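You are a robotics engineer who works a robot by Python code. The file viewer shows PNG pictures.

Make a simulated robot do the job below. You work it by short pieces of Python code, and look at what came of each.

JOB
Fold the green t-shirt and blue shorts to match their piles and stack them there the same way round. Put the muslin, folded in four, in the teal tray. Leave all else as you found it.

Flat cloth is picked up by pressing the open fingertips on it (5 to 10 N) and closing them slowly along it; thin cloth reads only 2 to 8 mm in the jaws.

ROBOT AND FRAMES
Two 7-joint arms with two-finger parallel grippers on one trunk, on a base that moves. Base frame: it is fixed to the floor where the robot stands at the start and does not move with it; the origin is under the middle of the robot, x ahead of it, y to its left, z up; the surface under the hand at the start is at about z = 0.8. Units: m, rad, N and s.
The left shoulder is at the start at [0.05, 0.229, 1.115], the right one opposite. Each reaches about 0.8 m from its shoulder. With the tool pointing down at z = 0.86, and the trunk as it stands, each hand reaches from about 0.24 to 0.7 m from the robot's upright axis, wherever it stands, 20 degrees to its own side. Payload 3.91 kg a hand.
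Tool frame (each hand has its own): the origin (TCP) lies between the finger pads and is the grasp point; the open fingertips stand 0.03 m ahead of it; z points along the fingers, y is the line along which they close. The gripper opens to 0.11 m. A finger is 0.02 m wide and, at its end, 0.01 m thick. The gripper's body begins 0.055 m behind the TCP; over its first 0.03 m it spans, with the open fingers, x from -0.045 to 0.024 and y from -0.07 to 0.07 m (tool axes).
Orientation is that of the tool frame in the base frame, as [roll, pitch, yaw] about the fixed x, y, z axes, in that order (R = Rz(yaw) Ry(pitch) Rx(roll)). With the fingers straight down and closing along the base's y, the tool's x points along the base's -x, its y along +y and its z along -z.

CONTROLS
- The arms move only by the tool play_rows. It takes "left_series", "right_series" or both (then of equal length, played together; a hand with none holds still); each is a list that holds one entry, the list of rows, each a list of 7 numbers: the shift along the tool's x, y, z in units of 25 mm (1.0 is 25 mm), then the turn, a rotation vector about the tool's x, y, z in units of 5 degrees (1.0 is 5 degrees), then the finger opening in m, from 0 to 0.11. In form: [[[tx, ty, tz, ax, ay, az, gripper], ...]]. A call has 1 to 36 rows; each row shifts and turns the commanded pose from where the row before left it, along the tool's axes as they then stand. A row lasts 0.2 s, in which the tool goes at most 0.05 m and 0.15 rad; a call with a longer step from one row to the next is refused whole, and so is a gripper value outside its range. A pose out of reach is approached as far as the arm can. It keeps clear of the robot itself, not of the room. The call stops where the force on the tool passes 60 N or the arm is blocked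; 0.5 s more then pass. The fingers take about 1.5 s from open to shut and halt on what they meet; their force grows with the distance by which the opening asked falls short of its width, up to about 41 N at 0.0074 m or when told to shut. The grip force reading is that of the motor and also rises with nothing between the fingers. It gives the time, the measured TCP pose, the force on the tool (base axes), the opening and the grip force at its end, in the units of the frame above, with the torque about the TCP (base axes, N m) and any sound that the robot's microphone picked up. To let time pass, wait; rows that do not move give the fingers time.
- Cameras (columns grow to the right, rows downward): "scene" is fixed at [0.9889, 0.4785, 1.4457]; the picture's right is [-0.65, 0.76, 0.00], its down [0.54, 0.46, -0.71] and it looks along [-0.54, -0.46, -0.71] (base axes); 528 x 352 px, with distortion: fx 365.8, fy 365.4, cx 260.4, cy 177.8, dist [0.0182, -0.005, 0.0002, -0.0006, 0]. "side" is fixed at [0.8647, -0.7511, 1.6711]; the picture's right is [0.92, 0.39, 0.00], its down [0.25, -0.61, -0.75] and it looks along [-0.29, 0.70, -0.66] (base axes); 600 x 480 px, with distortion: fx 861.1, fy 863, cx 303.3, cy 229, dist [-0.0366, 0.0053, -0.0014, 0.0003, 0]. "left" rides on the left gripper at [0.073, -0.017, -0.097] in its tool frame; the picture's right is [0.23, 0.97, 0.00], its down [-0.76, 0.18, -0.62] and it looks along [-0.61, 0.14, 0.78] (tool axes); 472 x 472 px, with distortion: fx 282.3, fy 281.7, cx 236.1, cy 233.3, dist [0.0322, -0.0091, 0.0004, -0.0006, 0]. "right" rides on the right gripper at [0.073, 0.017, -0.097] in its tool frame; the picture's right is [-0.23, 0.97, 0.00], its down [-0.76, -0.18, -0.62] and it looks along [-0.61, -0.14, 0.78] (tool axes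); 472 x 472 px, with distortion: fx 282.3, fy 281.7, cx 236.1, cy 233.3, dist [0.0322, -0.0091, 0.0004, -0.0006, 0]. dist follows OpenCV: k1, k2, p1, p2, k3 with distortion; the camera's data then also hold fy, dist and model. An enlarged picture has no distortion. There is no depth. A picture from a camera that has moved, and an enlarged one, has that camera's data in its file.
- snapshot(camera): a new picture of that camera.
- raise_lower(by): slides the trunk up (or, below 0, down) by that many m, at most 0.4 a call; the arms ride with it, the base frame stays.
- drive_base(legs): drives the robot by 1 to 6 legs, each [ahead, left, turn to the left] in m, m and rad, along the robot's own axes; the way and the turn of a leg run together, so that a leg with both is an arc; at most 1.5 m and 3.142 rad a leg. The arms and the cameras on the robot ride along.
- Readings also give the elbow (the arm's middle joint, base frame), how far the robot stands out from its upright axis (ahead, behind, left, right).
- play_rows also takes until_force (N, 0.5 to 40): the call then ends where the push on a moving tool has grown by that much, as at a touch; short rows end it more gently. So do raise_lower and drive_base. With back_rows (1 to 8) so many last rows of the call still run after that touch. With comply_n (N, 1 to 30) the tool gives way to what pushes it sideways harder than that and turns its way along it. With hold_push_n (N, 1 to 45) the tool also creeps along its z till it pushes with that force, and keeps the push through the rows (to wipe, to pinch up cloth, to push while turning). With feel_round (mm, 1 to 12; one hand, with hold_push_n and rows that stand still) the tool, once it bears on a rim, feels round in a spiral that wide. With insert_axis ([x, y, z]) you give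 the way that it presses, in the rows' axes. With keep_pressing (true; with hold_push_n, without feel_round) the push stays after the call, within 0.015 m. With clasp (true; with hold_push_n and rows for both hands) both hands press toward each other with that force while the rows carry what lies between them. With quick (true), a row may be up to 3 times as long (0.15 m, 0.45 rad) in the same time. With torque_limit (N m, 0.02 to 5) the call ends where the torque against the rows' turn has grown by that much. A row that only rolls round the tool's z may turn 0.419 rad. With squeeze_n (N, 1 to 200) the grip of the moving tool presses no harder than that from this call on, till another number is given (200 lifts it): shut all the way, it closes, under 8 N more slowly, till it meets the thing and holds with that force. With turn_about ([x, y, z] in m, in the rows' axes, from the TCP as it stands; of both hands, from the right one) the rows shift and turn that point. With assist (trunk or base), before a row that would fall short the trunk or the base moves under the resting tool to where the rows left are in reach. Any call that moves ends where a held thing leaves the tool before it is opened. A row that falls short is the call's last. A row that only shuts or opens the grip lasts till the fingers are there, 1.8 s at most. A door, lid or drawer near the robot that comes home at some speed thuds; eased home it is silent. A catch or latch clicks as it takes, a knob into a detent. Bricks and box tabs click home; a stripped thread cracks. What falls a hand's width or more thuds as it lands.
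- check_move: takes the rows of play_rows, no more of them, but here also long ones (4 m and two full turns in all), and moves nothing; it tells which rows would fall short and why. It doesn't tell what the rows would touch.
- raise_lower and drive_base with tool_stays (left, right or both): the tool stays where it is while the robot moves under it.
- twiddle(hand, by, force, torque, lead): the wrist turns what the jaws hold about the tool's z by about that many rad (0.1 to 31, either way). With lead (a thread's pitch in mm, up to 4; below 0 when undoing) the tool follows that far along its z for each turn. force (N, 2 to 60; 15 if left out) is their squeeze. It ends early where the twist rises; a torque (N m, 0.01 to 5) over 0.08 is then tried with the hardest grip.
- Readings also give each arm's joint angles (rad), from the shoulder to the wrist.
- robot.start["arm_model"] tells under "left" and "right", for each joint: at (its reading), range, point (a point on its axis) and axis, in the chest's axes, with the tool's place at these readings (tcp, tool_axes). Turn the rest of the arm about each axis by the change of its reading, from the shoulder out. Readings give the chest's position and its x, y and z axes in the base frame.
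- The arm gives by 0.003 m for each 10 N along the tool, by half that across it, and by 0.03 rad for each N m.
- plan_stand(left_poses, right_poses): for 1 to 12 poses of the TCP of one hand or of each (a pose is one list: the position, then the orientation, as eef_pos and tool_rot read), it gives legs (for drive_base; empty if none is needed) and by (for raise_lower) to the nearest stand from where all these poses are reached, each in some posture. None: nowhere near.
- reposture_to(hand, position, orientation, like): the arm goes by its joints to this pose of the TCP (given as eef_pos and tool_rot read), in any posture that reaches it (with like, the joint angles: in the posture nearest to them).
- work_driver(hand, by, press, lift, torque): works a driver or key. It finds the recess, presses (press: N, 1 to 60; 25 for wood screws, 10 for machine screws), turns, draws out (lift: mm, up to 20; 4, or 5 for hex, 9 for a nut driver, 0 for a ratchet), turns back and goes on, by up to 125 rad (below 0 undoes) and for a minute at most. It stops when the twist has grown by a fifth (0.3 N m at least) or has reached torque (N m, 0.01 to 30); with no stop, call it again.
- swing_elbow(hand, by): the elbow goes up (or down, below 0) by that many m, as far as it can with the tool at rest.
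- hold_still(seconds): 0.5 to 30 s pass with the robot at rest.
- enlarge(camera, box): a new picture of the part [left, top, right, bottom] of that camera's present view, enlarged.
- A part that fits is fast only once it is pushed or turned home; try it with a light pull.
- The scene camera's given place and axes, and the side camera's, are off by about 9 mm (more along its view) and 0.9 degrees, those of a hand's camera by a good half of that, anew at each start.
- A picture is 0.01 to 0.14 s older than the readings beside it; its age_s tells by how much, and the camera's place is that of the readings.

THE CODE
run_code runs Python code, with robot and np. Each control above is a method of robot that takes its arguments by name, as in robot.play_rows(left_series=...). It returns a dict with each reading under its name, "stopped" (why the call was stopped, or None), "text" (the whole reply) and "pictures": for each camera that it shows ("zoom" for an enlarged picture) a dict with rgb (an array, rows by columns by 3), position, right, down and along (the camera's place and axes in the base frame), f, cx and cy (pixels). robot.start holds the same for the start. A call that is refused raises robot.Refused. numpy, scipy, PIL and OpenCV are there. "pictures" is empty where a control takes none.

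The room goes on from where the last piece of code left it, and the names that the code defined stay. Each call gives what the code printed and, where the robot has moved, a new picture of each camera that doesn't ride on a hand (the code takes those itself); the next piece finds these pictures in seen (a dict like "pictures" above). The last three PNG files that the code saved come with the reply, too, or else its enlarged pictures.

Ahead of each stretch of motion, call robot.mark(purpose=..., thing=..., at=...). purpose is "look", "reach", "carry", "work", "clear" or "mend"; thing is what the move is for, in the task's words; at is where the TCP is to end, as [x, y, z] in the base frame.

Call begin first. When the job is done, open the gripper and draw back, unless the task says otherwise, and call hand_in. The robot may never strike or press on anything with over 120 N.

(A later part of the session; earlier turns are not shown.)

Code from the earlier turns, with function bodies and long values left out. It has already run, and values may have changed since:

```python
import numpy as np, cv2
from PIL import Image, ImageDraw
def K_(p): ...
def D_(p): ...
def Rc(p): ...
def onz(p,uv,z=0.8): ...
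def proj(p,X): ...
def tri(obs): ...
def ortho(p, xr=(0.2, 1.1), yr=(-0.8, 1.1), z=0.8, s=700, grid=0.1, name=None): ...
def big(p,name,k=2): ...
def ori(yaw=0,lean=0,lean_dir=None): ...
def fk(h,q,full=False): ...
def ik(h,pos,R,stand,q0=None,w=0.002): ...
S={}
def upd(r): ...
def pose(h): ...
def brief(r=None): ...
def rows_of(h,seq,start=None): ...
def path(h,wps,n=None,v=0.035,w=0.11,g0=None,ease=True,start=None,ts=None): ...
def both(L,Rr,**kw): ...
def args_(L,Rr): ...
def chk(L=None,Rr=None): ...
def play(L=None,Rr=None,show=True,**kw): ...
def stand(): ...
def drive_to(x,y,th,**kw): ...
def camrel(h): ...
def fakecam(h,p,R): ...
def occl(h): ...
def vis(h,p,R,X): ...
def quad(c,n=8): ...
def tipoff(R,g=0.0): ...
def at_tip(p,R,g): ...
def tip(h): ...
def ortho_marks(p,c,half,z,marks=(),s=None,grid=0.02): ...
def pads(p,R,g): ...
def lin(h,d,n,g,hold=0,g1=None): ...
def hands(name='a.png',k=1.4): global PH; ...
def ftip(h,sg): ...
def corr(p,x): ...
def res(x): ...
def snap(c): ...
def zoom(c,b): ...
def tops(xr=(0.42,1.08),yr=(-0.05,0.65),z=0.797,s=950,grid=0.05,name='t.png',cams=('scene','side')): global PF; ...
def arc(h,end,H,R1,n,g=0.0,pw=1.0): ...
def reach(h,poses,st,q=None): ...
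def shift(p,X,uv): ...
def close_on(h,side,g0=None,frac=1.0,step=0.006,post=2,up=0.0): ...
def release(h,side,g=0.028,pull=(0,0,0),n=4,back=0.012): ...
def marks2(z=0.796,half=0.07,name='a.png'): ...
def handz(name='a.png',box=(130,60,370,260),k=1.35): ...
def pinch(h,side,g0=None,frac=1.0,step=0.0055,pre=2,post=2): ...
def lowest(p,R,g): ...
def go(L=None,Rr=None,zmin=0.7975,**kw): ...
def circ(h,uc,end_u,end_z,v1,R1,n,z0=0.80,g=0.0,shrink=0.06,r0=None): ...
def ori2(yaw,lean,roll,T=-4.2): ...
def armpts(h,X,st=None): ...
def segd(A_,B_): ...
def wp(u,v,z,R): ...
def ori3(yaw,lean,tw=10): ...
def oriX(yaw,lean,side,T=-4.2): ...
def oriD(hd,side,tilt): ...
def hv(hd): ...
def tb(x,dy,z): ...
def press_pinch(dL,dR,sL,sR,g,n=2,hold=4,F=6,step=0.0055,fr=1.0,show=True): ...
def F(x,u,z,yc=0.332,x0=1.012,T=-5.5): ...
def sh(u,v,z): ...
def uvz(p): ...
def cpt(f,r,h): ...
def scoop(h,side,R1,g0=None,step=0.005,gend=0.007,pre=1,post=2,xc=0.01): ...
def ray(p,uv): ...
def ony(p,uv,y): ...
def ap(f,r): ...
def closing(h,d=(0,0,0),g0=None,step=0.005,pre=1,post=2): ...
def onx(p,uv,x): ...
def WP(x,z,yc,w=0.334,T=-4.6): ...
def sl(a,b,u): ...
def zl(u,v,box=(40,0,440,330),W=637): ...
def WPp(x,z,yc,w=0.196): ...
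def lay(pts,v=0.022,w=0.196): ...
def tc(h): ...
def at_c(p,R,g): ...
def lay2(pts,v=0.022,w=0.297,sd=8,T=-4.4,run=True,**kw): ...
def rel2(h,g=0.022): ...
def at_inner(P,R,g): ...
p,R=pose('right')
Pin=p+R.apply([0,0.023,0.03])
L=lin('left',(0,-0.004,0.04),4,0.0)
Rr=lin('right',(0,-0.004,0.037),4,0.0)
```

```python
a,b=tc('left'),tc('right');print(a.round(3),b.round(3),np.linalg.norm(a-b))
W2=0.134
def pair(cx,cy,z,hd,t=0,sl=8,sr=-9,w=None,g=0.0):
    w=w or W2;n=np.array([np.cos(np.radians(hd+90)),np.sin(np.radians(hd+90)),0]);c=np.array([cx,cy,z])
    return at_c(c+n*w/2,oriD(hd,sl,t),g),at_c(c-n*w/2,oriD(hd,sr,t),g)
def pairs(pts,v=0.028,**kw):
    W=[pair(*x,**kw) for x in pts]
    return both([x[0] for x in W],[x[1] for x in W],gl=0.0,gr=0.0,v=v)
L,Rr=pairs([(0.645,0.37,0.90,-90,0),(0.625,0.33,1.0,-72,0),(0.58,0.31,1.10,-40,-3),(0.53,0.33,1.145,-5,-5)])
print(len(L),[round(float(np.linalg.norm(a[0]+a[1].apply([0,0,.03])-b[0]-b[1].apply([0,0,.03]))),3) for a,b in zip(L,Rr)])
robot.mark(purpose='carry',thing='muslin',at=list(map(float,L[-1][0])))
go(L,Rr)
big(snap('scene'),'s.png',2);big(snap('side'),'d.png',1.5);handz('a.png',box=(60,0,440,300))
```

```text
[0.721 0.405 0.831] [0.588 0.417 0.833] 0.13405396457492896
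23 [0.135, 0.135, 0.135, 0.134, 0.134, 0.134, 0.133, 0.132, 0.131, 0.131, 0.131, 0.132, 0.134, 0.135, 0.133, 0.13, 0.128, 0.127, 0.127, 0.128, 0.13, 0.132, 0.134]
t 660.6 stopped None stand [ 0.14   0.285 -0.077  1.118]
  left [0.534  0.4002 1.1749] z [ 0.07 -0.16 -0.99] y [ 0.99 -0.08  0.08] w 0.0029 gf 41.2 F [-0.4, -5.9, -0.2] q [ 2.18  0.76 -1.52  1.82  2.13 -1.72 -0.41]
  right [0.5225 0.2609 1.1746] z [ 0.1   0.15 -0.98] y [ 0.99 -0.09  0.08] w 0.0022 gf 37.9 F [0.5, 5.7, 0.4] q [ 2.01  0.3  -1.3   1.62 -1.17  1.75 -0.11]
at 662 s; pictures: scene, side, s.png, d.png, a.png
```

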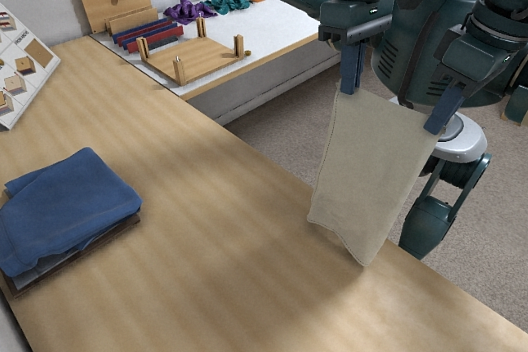

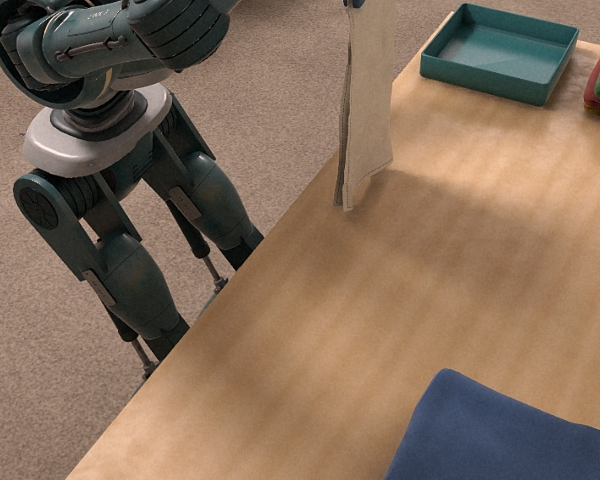

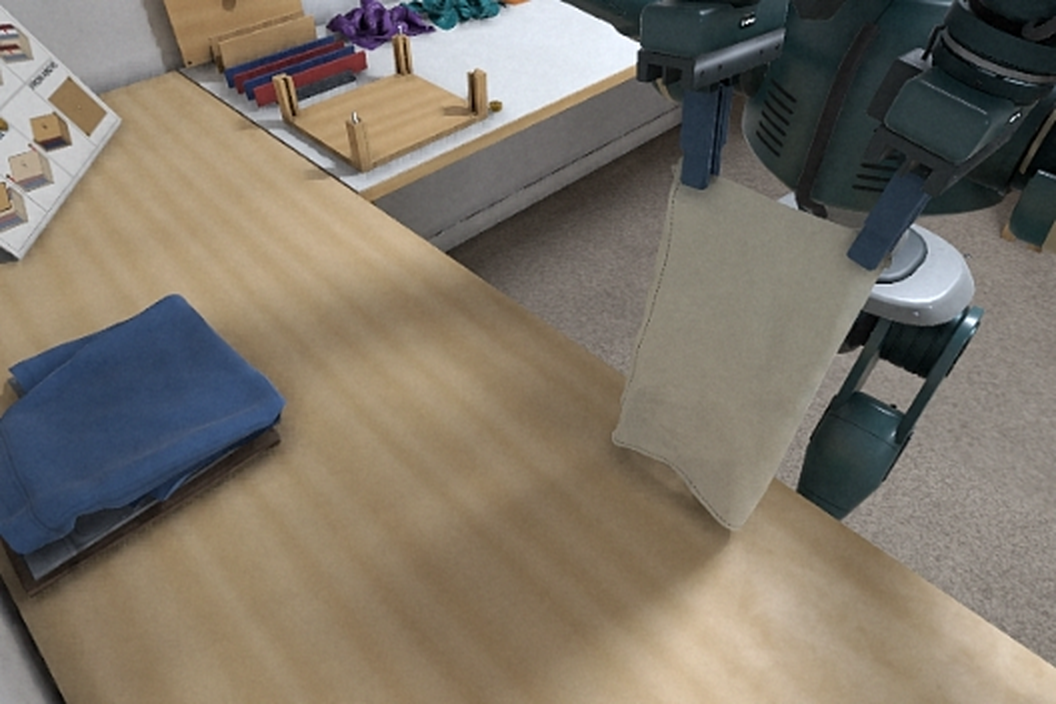

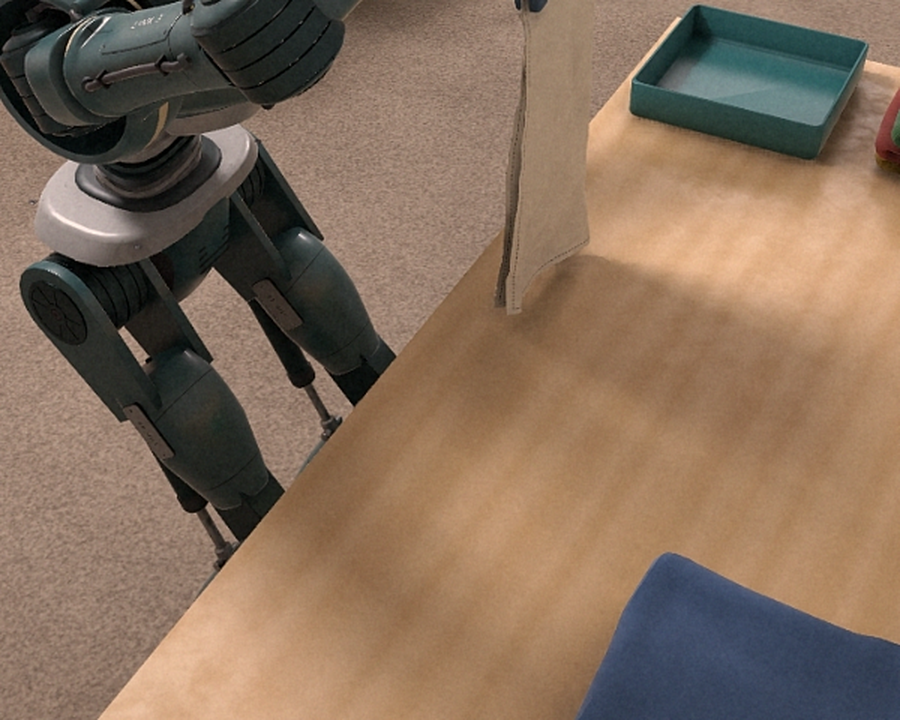

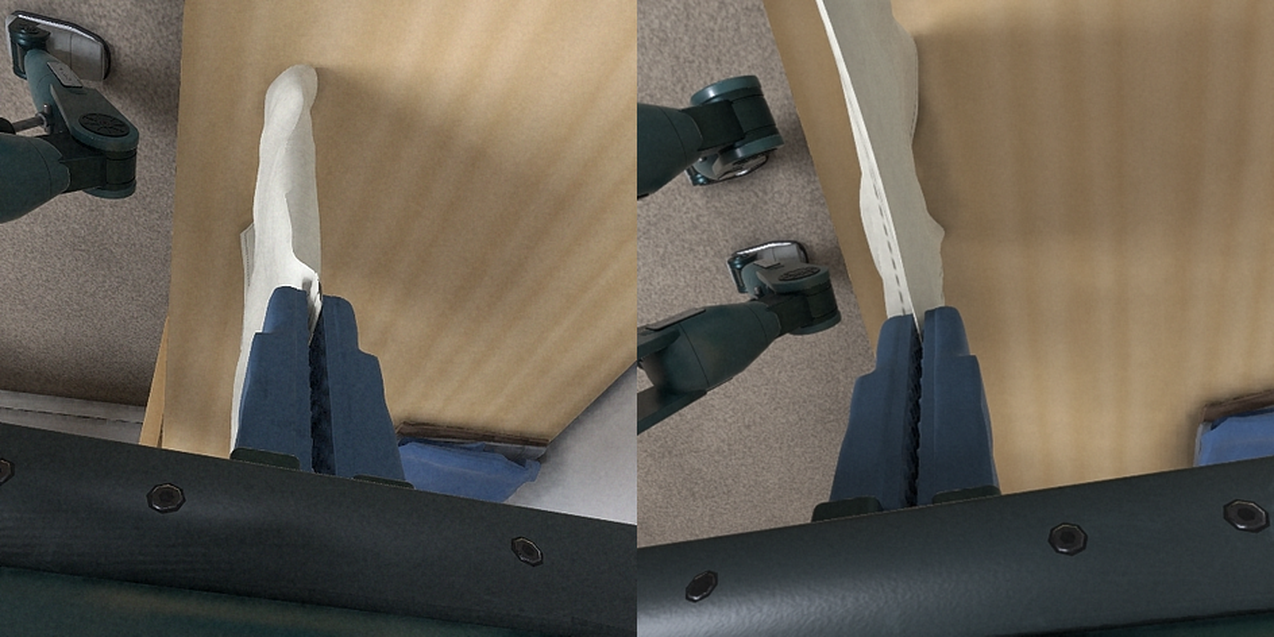

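```python
zt=zoom('side',(405,0,595,115));big(zt,'d.png',2)
ps=snap('scene');pd=snap('side')
print(tri([(ps,(307,221)),(pd,(345,209))]),tri([(ps,(366,265)),(pd,(392,163))]),tc('left'),tc('right'))
for z in(0.7935,):
    print([onz(pd,np.array(q)/1.5,z).round(3) for q in[(632,113),(815,158)]])
for z in(0.845,0.85,0.855):
    print(z,[onz(pd,np.array(q)/1.5,z).round(3) for q in[(630,80),(697,5),(867,42),(823,127)]])
print(S['text'][-900:] if 'text' in S else '')
```

```text
(array([0.53588421, 0.2295079 , 0.81108555]), [2.392004636349671, 3.407100327731555]) (array([0.55724824, 0.38219617, 0.80828682]), [1.702280719112745, 2.028241058890474]) [0.53613033 0.39551057 1.14534546] [0.52536062 0.26542722 1.14508185]
[array([0.521, 0.693, 0.794]), array([0.762, 0.675, 0.794])]
0.845 [array([0.516, 0.685, 0.845]), array([0.544, 0.922, 0.845]), array([0.781, 0.902, 0.845]), array([0.765, 0.664, 0.845])]
0.85 [array([0.518, 0.676, 0.85 ]), array([0.546, 0.912, 0.85 ]), array([0.782, 0.892, 0.85 ]), array([0.765, 0.655, 0.85 ])]
0.855 [array([0.52 , 0.668, 0.855]), array([0.548, 0.902, 0.855]), array([0.782, 0.882, 0.855]), array([0.766, 0.647, 0.855])]
t_torque: [-0.05, 0.0, -0.06]
left_width: 0.0029
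left_grip_force: 41.2
left_joint angles: [2.182, 0.756, -1.517, 1.824, 2.126, -1.724, -0.408]
left_elbow: [0.4181, 0.6919, 1.2559]
right_eef_pos: [0.5225, 0.2609, 1.1746]
right_tool_rot: [3.058, -0.159, 1.494]
right_force: [0.5, 5.7, 0.4]
right_ft_torque: [0.13, 0.03, -0.04]
right_width: 0.0022
right_grip_force: 37.9
right_joint angles: [2.011, 0.295, -1.302, 1.621, -1.169, 1.749, -0.112]
right_elbow: [0.4368, -0.04, 1.251]
left joints allow a turn about the tool's z of: [2.618, -3.84]
right joints allow a turn about the tool's z of: [4.014, -2.967]
trunk travel left (down, up): [-0.338, 0.165]
robot x, y, heading: [0.139, 0.2883, -0.072]
stands out: [0.43, 0.3, 0.49, 0.36]
chest position: [0.1401, 0.2847, 1.1178]
chest axes: [[0.9971, -0.0766, 0.0002], [0.0766, 0.9971, -0.0002], [-0.0002, 0.0002, 1.0]]
stops so far: 2, the hardest at 80 N
at 662 s; pictures: d.png
```

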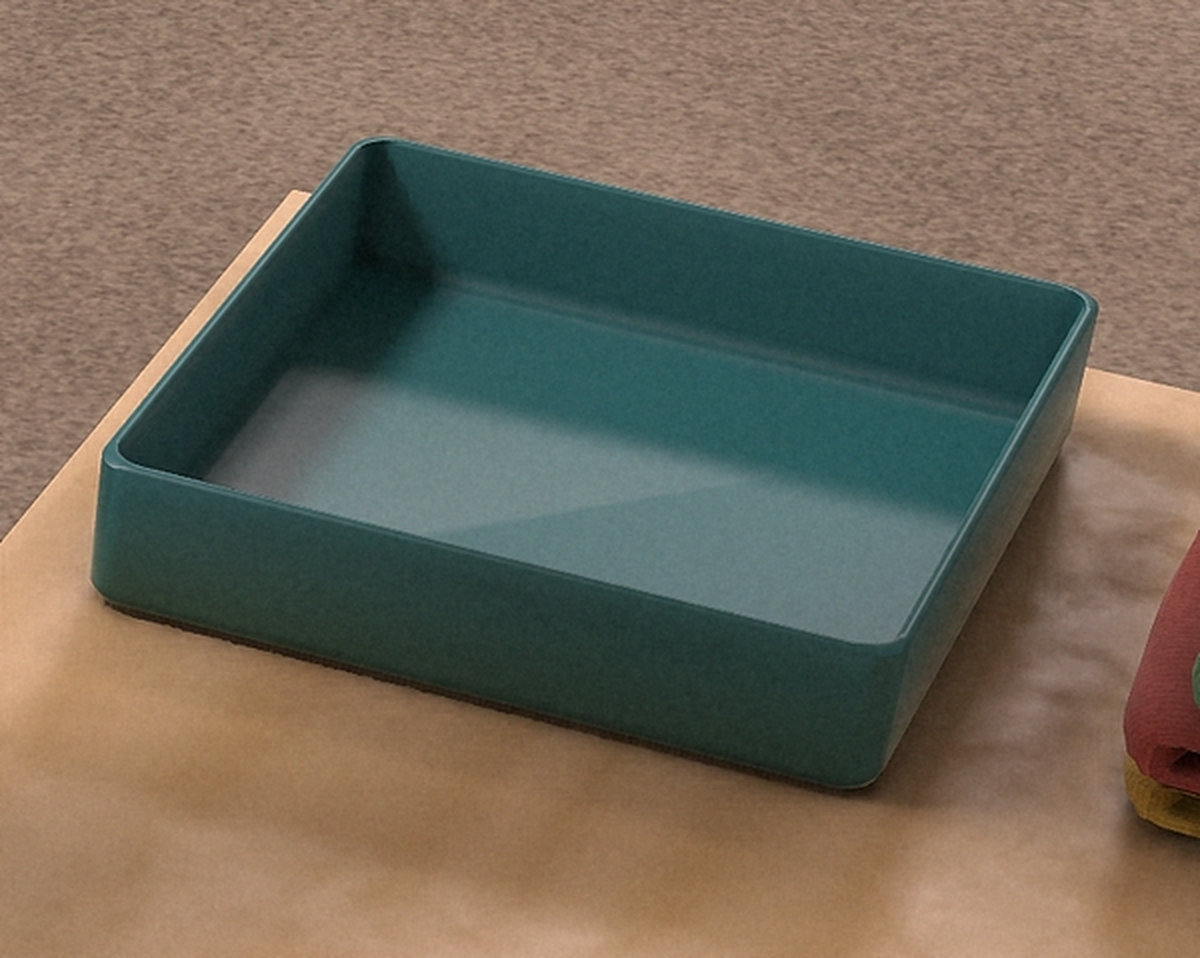

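```python
W2=0.129
L,Rr=pairs([(0.475,0.395,1.14,-5,-5)],v=0.025)
robot.mark(purpose='carry',thing='muslin',at=[0.485,0.87,1.17])
if go(L,Rr):
    drive_to(0.145,0.69,-0.08)
brief();print(tc('left').round(3),tc('right').round(3))
big(zoom('side',(330,0,600,180)),'d.png',1.8);hands('a.png')
```

```text
t 663.1 stopped None stand [ 0.14   0.285 -0.077  1.118]
  left [0.4792 0.4647 1.1707] z [ 0.08 -0.14 -0.99] y [ 0.99 -0.09  0.09] w 0.0029 gf 40.7 F [-0.7, -4.3, -0.4] q [ 2.22  1.   -1.45  2.04  2.2  -1.81 -0.39]
  right [0.4662 0.3258 1.1695] z [ 0.1   0.15 -0.98] y [ 0.99 -0.09  0.09] w 0.0022 gf 38.2 F [0.4, 3.9, 0.8] q [ 2.06  0.13 -1.29  1.67 -1.14  1.69  0.1 ]
t 667.1 stopped None stand [ 0.144  0.692 -0.08   1.118]
  left [0.4836 0.8708 1.1706] z [ 0.07 -0.14 -0.99] y [ 0.99 -0.09  0.09] w 0.0029 gf 41.0 F [-0.6, -3.6, -0.1] q [ 2.22  1.   -1.45  2.04  2.2  -1.81 -0.39]
  right [0.4707 0.7323 1.1696] z [ 0.1   0.15 -0.98] y [ 0.99 -0.09  0.09] w 0.0022 gf 38.0 F [0.5, 4.3, 0.4] q [ 2.06  0.13 -1.29  1.67 -1.14  1.69  0.1 ]
[0.486 0.867 1.141] [0.474 0.737 1.14 ]
at 668 s; pictures: scene, side, d.png, a.png
```

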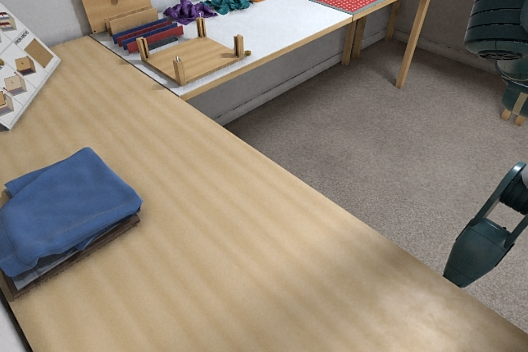

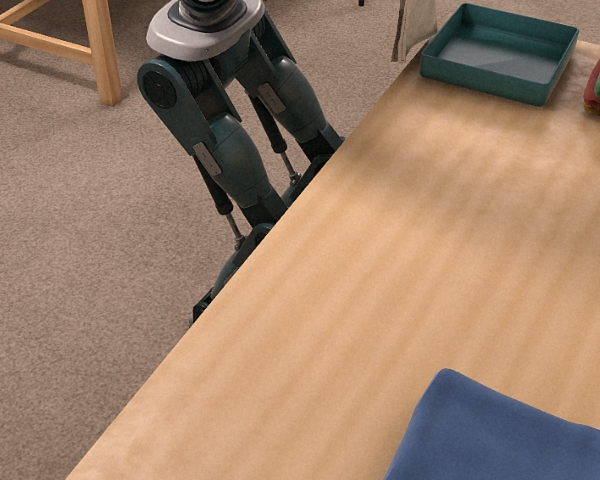

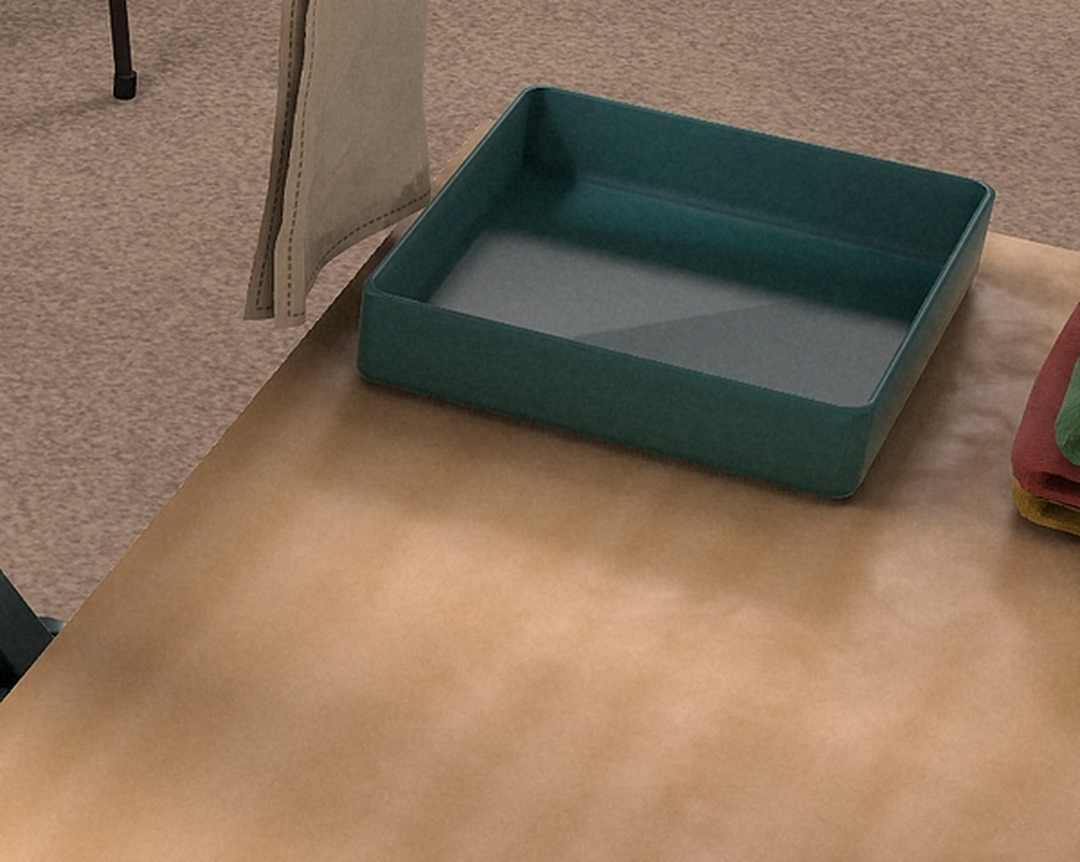

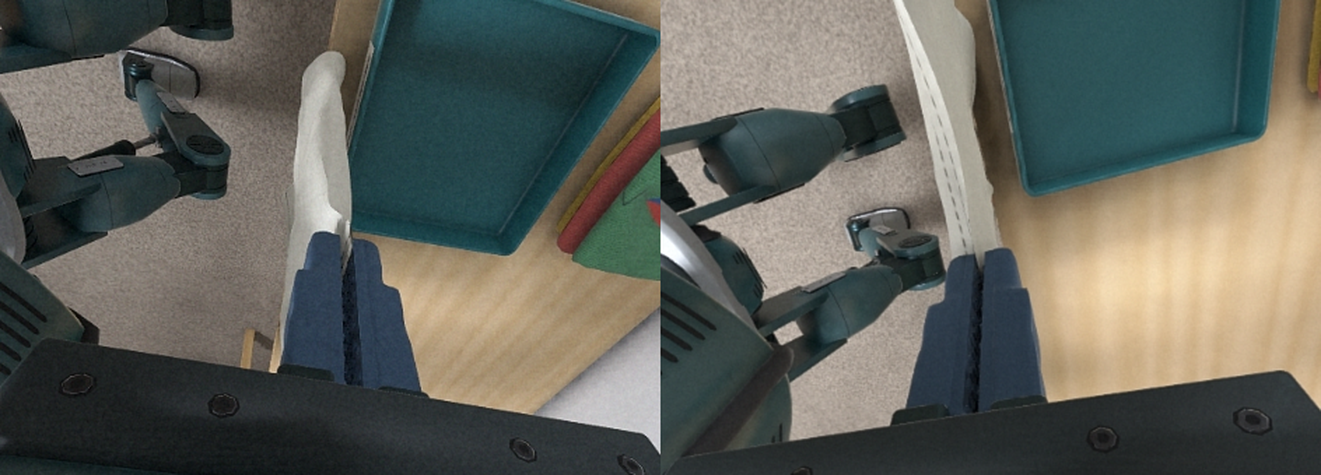

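```python
pr=snap('right');pl=snap('left')
print([onz(pr,np.array(q)/1.4,0.845).round(3) for q in[(1027-661,196),(1266-661,139)]],[onz(pl,np.array(q)/1.4,0.845).round(3) for q in[(512,255),(658,36)]])
W2=0.127
L,Rr=pairs([(0.515,0.82,1.12,-5,-5),(0.59,0.812,1.085,-5,-6),(0.67,0.802,1.035,-5,-12),(0.745,0.794,0.98,-5,-22)],v=0.022)
robot.mark(purpose='carry',thing='muslin',at=list(map(float,L[-1][0])))
go(L,Rr)
big(zoom('side',(380,0,600,150)),'d.png',1.8);hands('a.png')
```

```text
[array([0.515, 0.696, 0.845]), array([0.761, 0.67 , 0.845])] [array([0.771, 0.674, 0.845]), array([0.787, 0.912, 0.845])]
t 672.4 stopped None stand [ 0.144  0.691 -0.08   1.118]
  left [0.7405 0.8614 1.0084] z [ 0.36 -0.17 -0.92] y [ 0.92 -0.08  0.37] w 0.0029 gf 40.8 F [-0.4, -2.6, 0.5] q [ 1.77  0.79 -1.66  1.54  1.55 -1.26 -0.83]
  right [0.7276 0.7266 1.0077] z [ 0.38  0.12 -0.92] y [ 0.92 -0.09  0.37] w 0.0022 gf 38.1 F [-0.3, 1.6, 0.6] q [ 1.74 -0.01 -1.62  1.09 -1.67  1.29 -0.45]
at 673 s; pictures: scene, side, d.png, a.png
```

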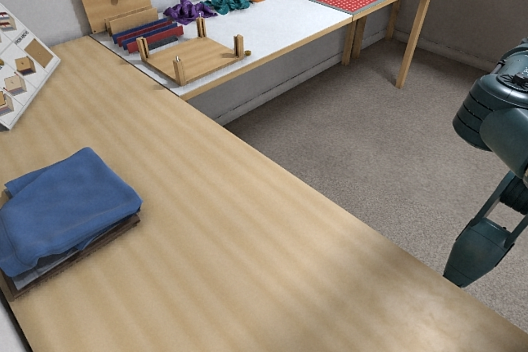

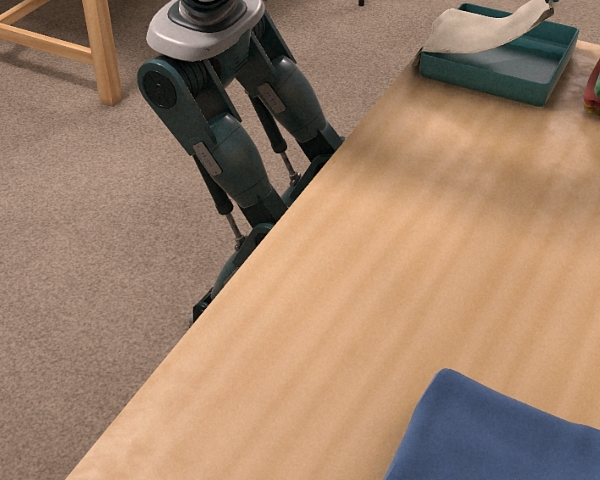

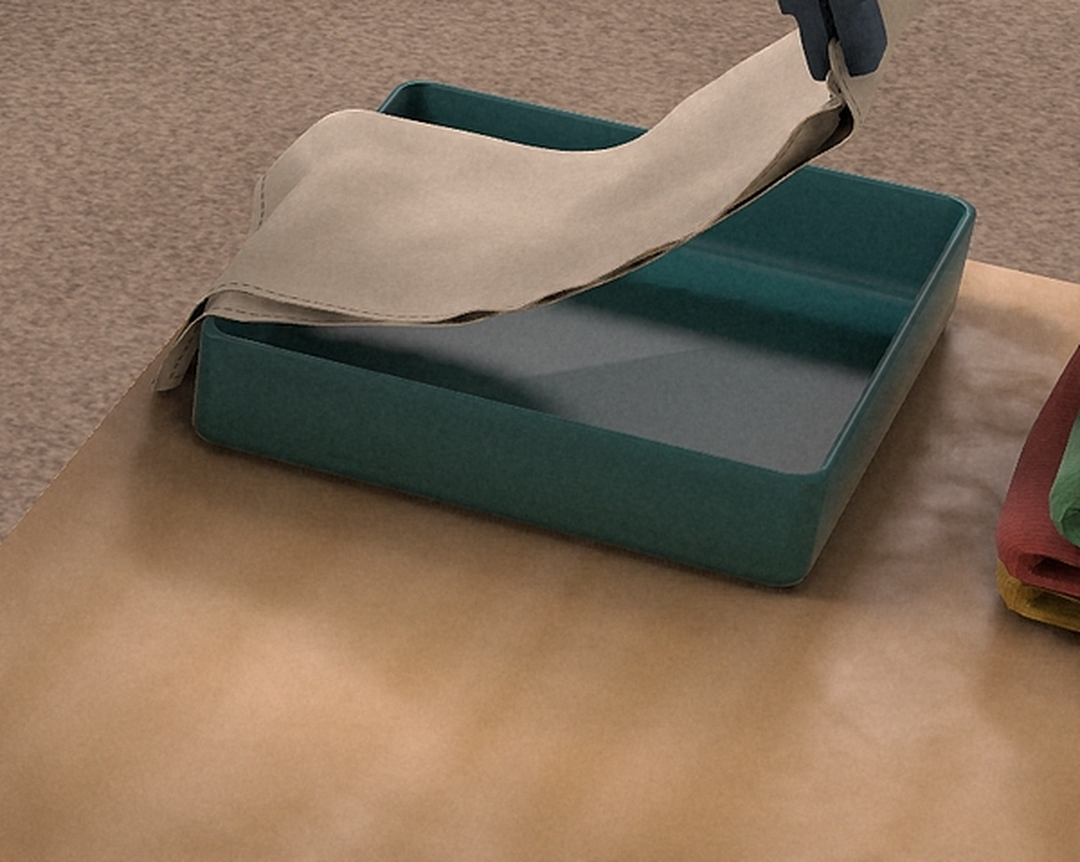

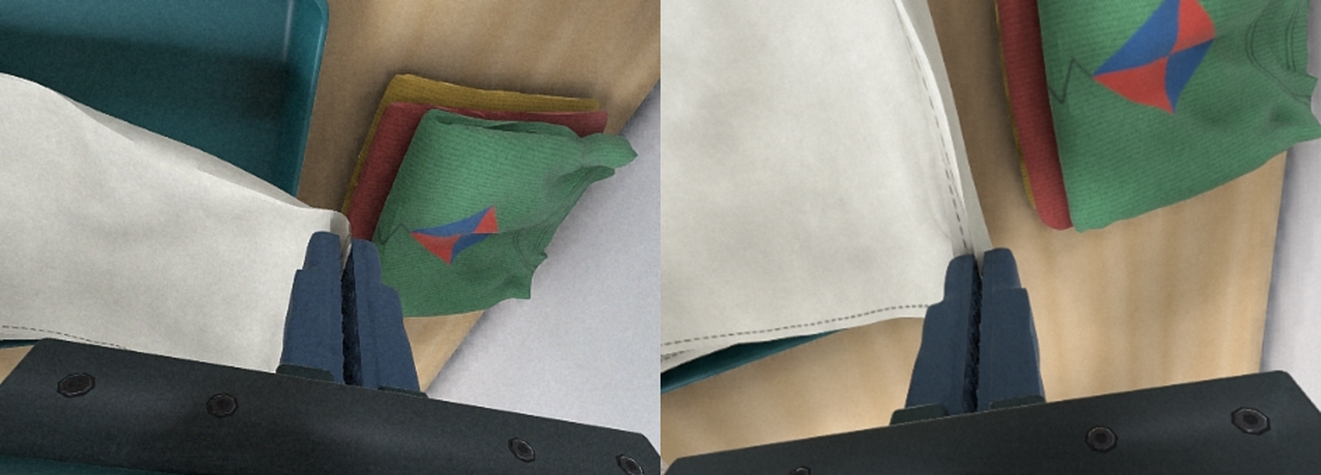

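```python
L,Rr=pairs([(0.808,0.802,0.965,-5,-32)],v=0.013)
robot.mark(purpose='carry',thing='muslin',at=list(map(float,L[-1][0])))
go(L,Rr)
big(zoom('side',(380,0,600,150)),'d.png',1.8);hands('a.png')
```

```text
t 674.6 stopped None stand [ 0.144  0.691 -0.08   1.118]
  left [0.7975 0.8704 0.9905] z [ 0.51 -0.19 -0.84] y [ 0.84 -0.08  0.53] w 0.0029 gf 41.3 F [-0.4, -2.3, 0.7] q [ 1.7   0.75 -1.67  1.42  1.42 -1.04 -0.9 ]
  right [0.7874 0.7357 0.9903] z [ 0.53  0.11 -0.84] y [ 0.85 -0.07  0.53] w 0.0022 gf 37.5 F [-0.7, 1.0, 0.4] q [ 1.69 -0.12 -1.68  0.86 -1.8   1.12 -0.54]
at 675 s; pictures: scene, side, d.png, a.png
```

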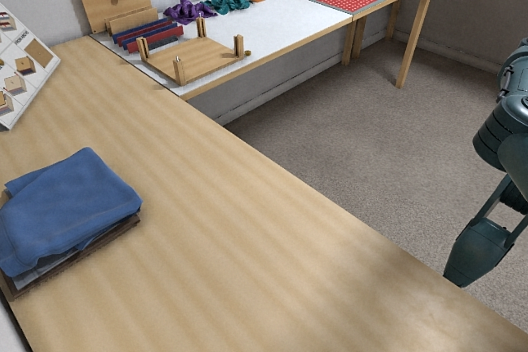

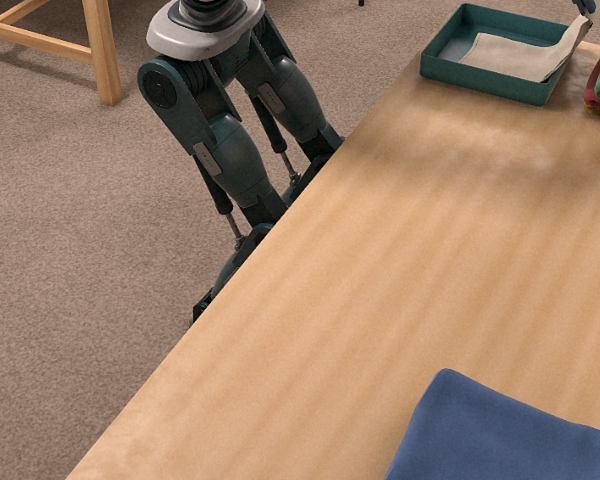

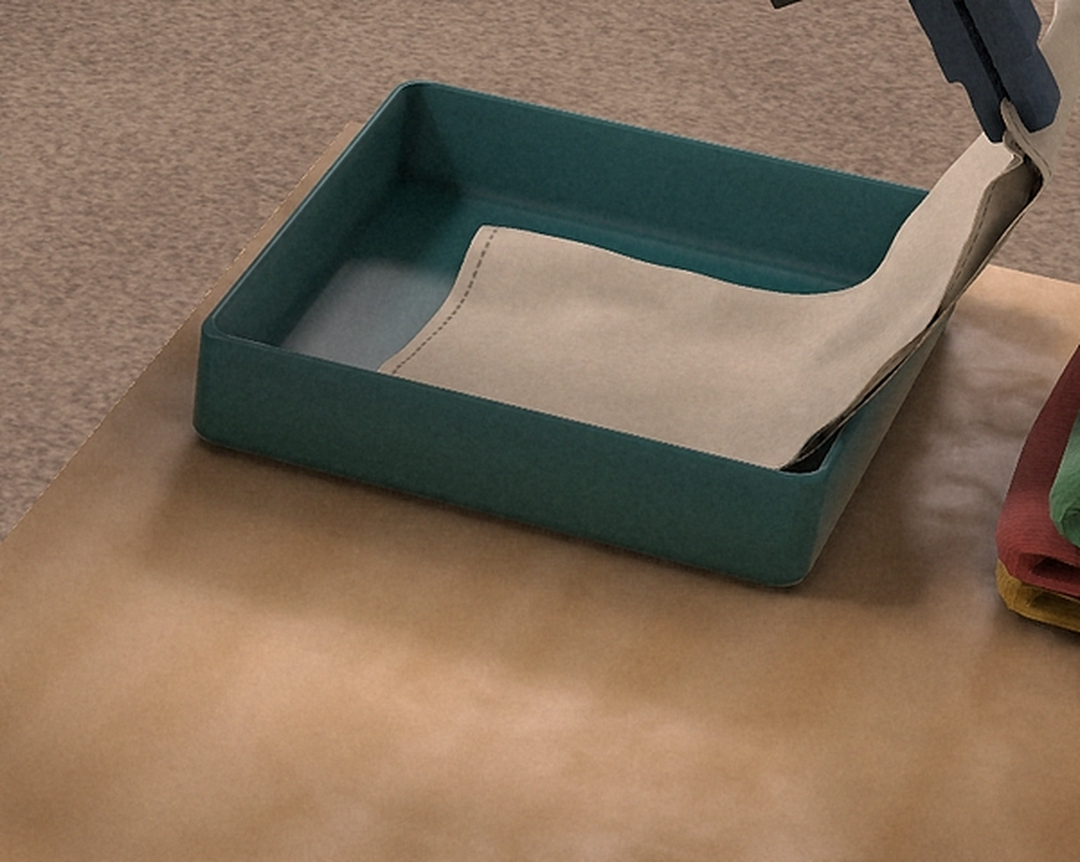

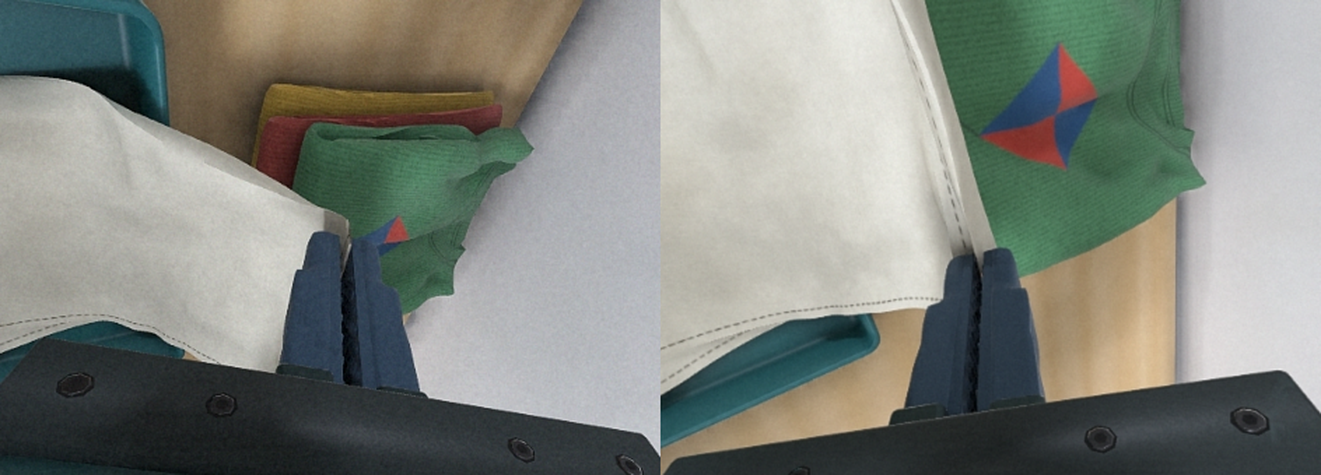

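```python
zt=zoom('side',(380,0,600,150))
print([onz(zt,np.array(q)/1.8,0.80).round(3) for q in[(480,227),(380,369),(800,294)]])
L,Rr=pairs([(0.745,0.80,0.948,-4,-28),(0.68,0.80,0.90,-3,-24),(0.635,0.80,0.852,-2,-20)],v=0.018)
robot.mark(purpose='work',thing='muslin',at=list(map(float,L[-1][0])))
go(L,Rr,zmin=0.81)
big(zoom('side',(400,0,600,125)),'d.png',1.8);hands('a.png')
PH={c:snap(c) for c in('left','right')}
Image.fromarray(np.hstack([np.array(ortho(PH[c],(0.5,0.8),(0.65,0.95),0.80,1900,0.02)) for c in PH])).save('t.png')
```

```text
[array([0.586, 0.891, 0.8  ]), array([0.576, 0.759, 0.8  ]), array([0.723, 0.884, 0.8  ])]
t 678.1 stopped None stand [ 0.144  0.691 -0.08   1.122]
  left [0.6262 0.8678 0.8803] z [ 0.33 -0.15 -0.93] y [ 0.94 -0.03  0.34] w 0.0029 gf 40.9 F [0.0, -4.5, 0.7] q [ 1.56  1.   -1.78  2.02  1.21 -1.1  -0.43]
  right [0.6219 0.732  0.8787] z [ 0.35  0.14 -0.93] y [ 0.94 -0.03  0.35] w 0.0022 gf 37.9 F [0.1, 3.3, 0.1] q [ 1.58  0.11 -1.79  1.58 -1.92  1.16 -0.06]
at 678 s; pictures: scene, side, d.png, a.png, t.png
```

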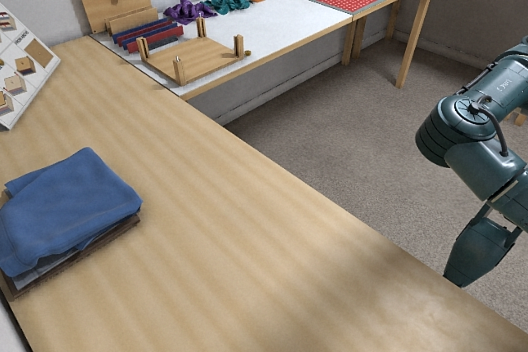

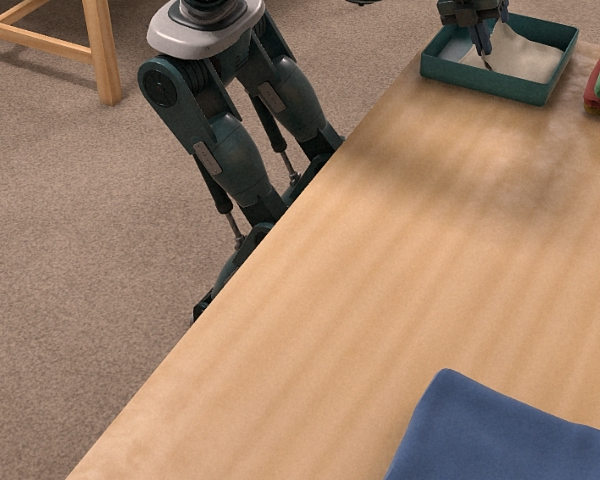

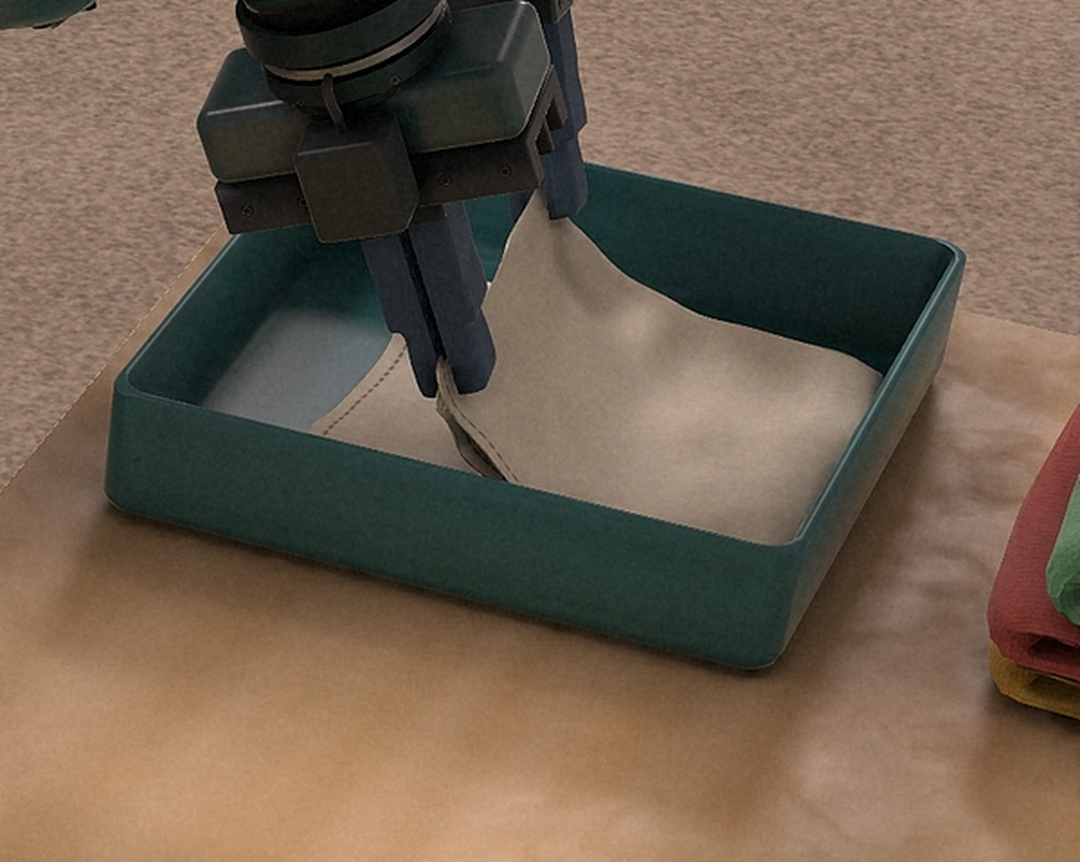

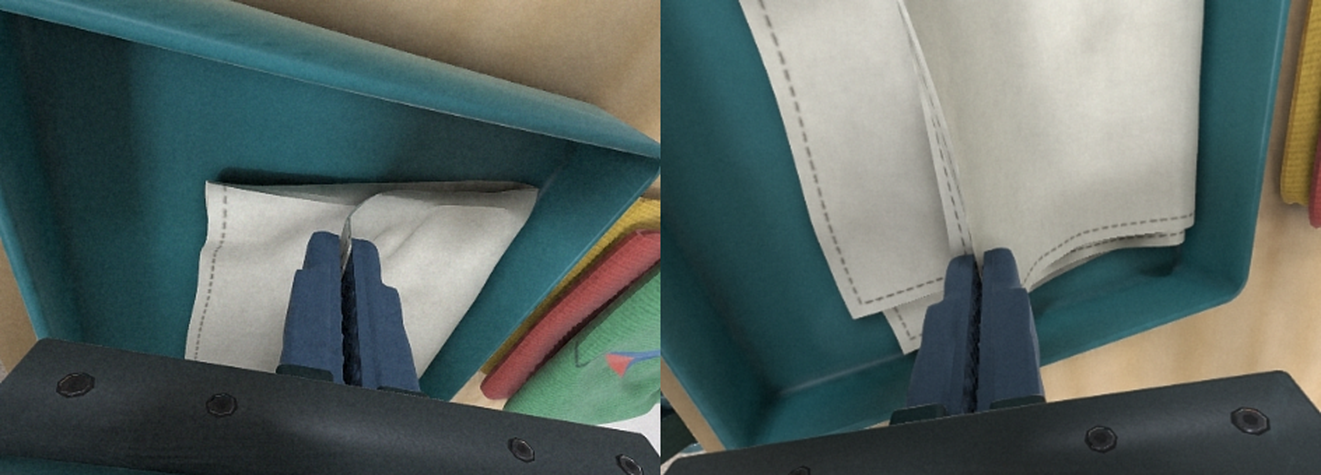

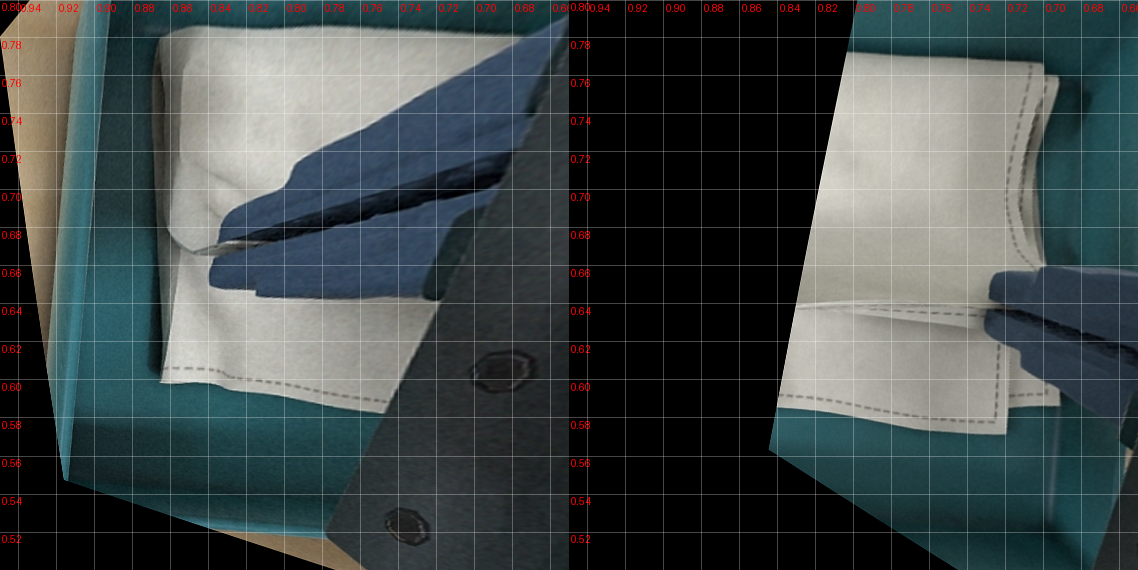

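```python
W2=0.126
L,Rr=pairs([(0.616,0.797,0.828,-5,-21),(0.603,0.795,0.814,-6,-22)],v=0.009)
print(lowest(*L[-1]),lowest(*Rr[-1]))
robot.mark(purpose='work',thing='muslin',at=list(map(float,L[-1][0])))
go(L,Rr,zmin=0.803,until_force=5)
print(tc('left').round(3),tc('right').round(3))
big(zoom('side',(400,0,600,125)),'d.png',1.8);handz('a.png',box=(80,20,420,280))
```

```text
(np.float64(0.8100873633240868), np.float64(0.8627242492356506)) (np.float64(0.8099273187432576), np.float64(0.8590909185313591))
t 680.7 stopped None stand [ 0.144  0.691 -0.08   1.118]
  left [0.5989 0.8633 0.8419] z [ 0.35 -0.17 -0.92] y [ 0.92 -0.1   0.37] w 0.0029 gf 40.6 F [-0.5, -3.1, 0.7] q [ 1.52  1.03 -1.87  2.11  1.06 -1.01 -0.39]
  right [0.585  0.7284 0.8415] z [ 0.38  0.12 -0.92] y [ 0.92 -0.1   0.37] w 0.0022 gf 38.0 F [0.0, 2.2, 0.7] q [ 1.55  0.11 -1.87  1.71 -2.06  1.17  0.19]
[0.609 0.858 0.814] [0.596 0.732 0.814]
at 681 s; pictures: scene, side, d.png, a.png
```

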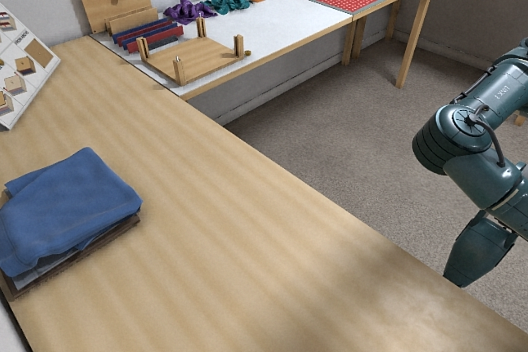

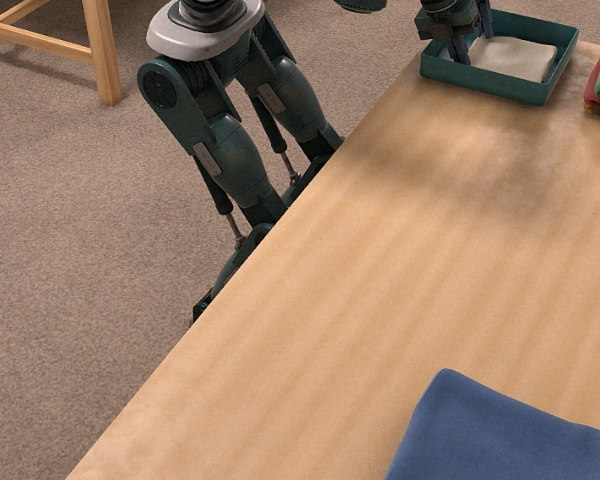

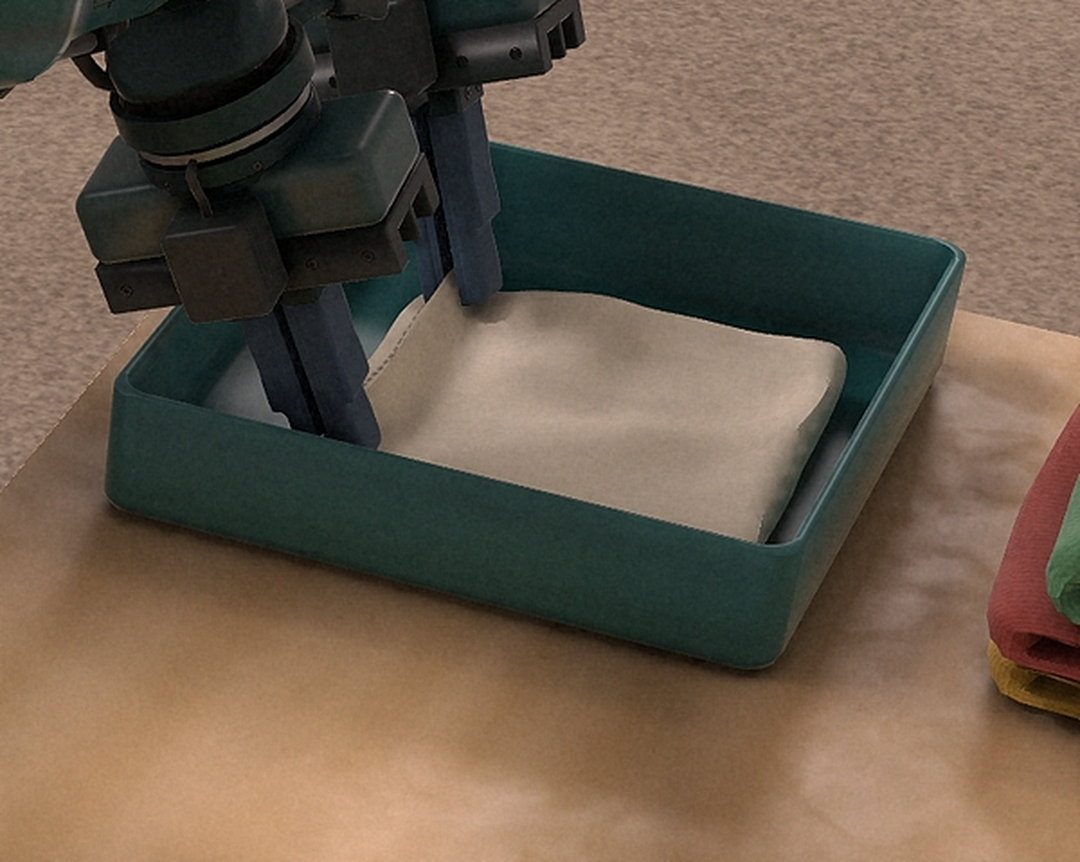

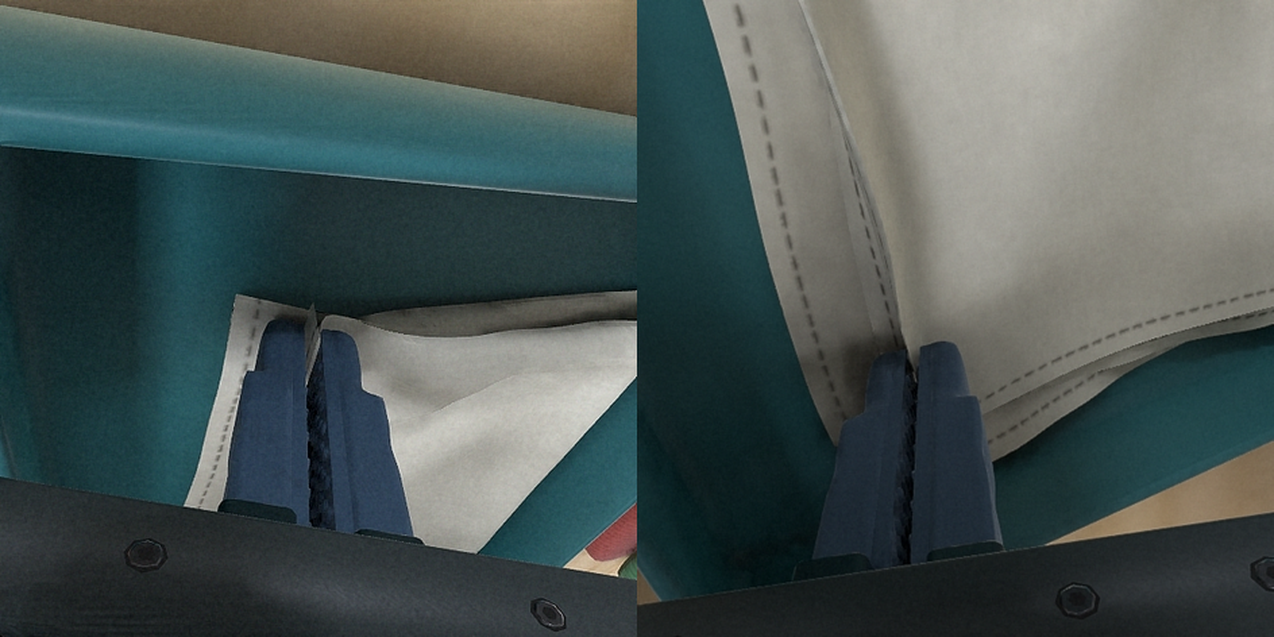

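```python
def rel3(h):
    p,R=pose(h);o=[]
    for gi,bk,up in [(0.013,0.004,0.002),(0.020,0.008,0.004),(0.028,0.012,0.007),(0.028,0.018,0.016),(0.028,0.022,0.035)]:
        o.append((p+np.array([-bk,bk*0.1,up]),R,gi))
    return o
L=rel3('left');Rr=rel3('right')
L2=path('left',[at_c((0.585,0.885,0.90),oriD(-6,9,-15),0.04),at_c((0.60,0.93,0.96),oriD(-6,10,-8),0.05)],n=6,g0=0.028,start=L[-1][:2])
R2=path('right',[at_c((0.57,0.71,0.90),oriD(-6,-9,-15),0.04),at_c((0.58,0.65,0.96),oriD(-6,-20,-8),0.05)],n=6,g0=0.028,start=Rr[-1][:2])
robot.mark(purpose='clear',thing='muslin',at=list(map(float,L2[-1][0])))
go(L+L2,Rr+R2,zmin=0.803)
big(zoom('side',(400,0,600,125)),'d.png',1.8);hands('a.png')
PH={c:snap(c) for c in('left','right')}
Image.fromarray(np.hstack([np.array(ortho(PH[c],(0.5,0.8),(0.65,0.95),0.805,1900,0.02)) for c in PH])).save('t.png')
```

```text
t 683.8 stopped None stand [ 0.144  0.691 -0.08   1.118]
  left [0.5962 0.9371 0.9888] z [ 0.13 -0.19 -0.97] y [ 0.98 -0.1   0.15] w 0.0504 gf 0.1 F [-0.4, -0.8, 0.3] q [ 1.83  1.2  -1.69  1.98  1.73 -1.42 -0.83]
  right [0.5752 0.6406 0.9892] z [ 0.17  0.32 -0.93] y [ 0.98 -0.1   0.14] w 0.0506 gf 0.1 F [0.2, 0.4, -0.4] q [ 1.68  0.53 -1.54  1.89 -1.52  1.26 -0.2 ]
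at 684 s; pictures: scene, side, d.png, a.png, t.png
```

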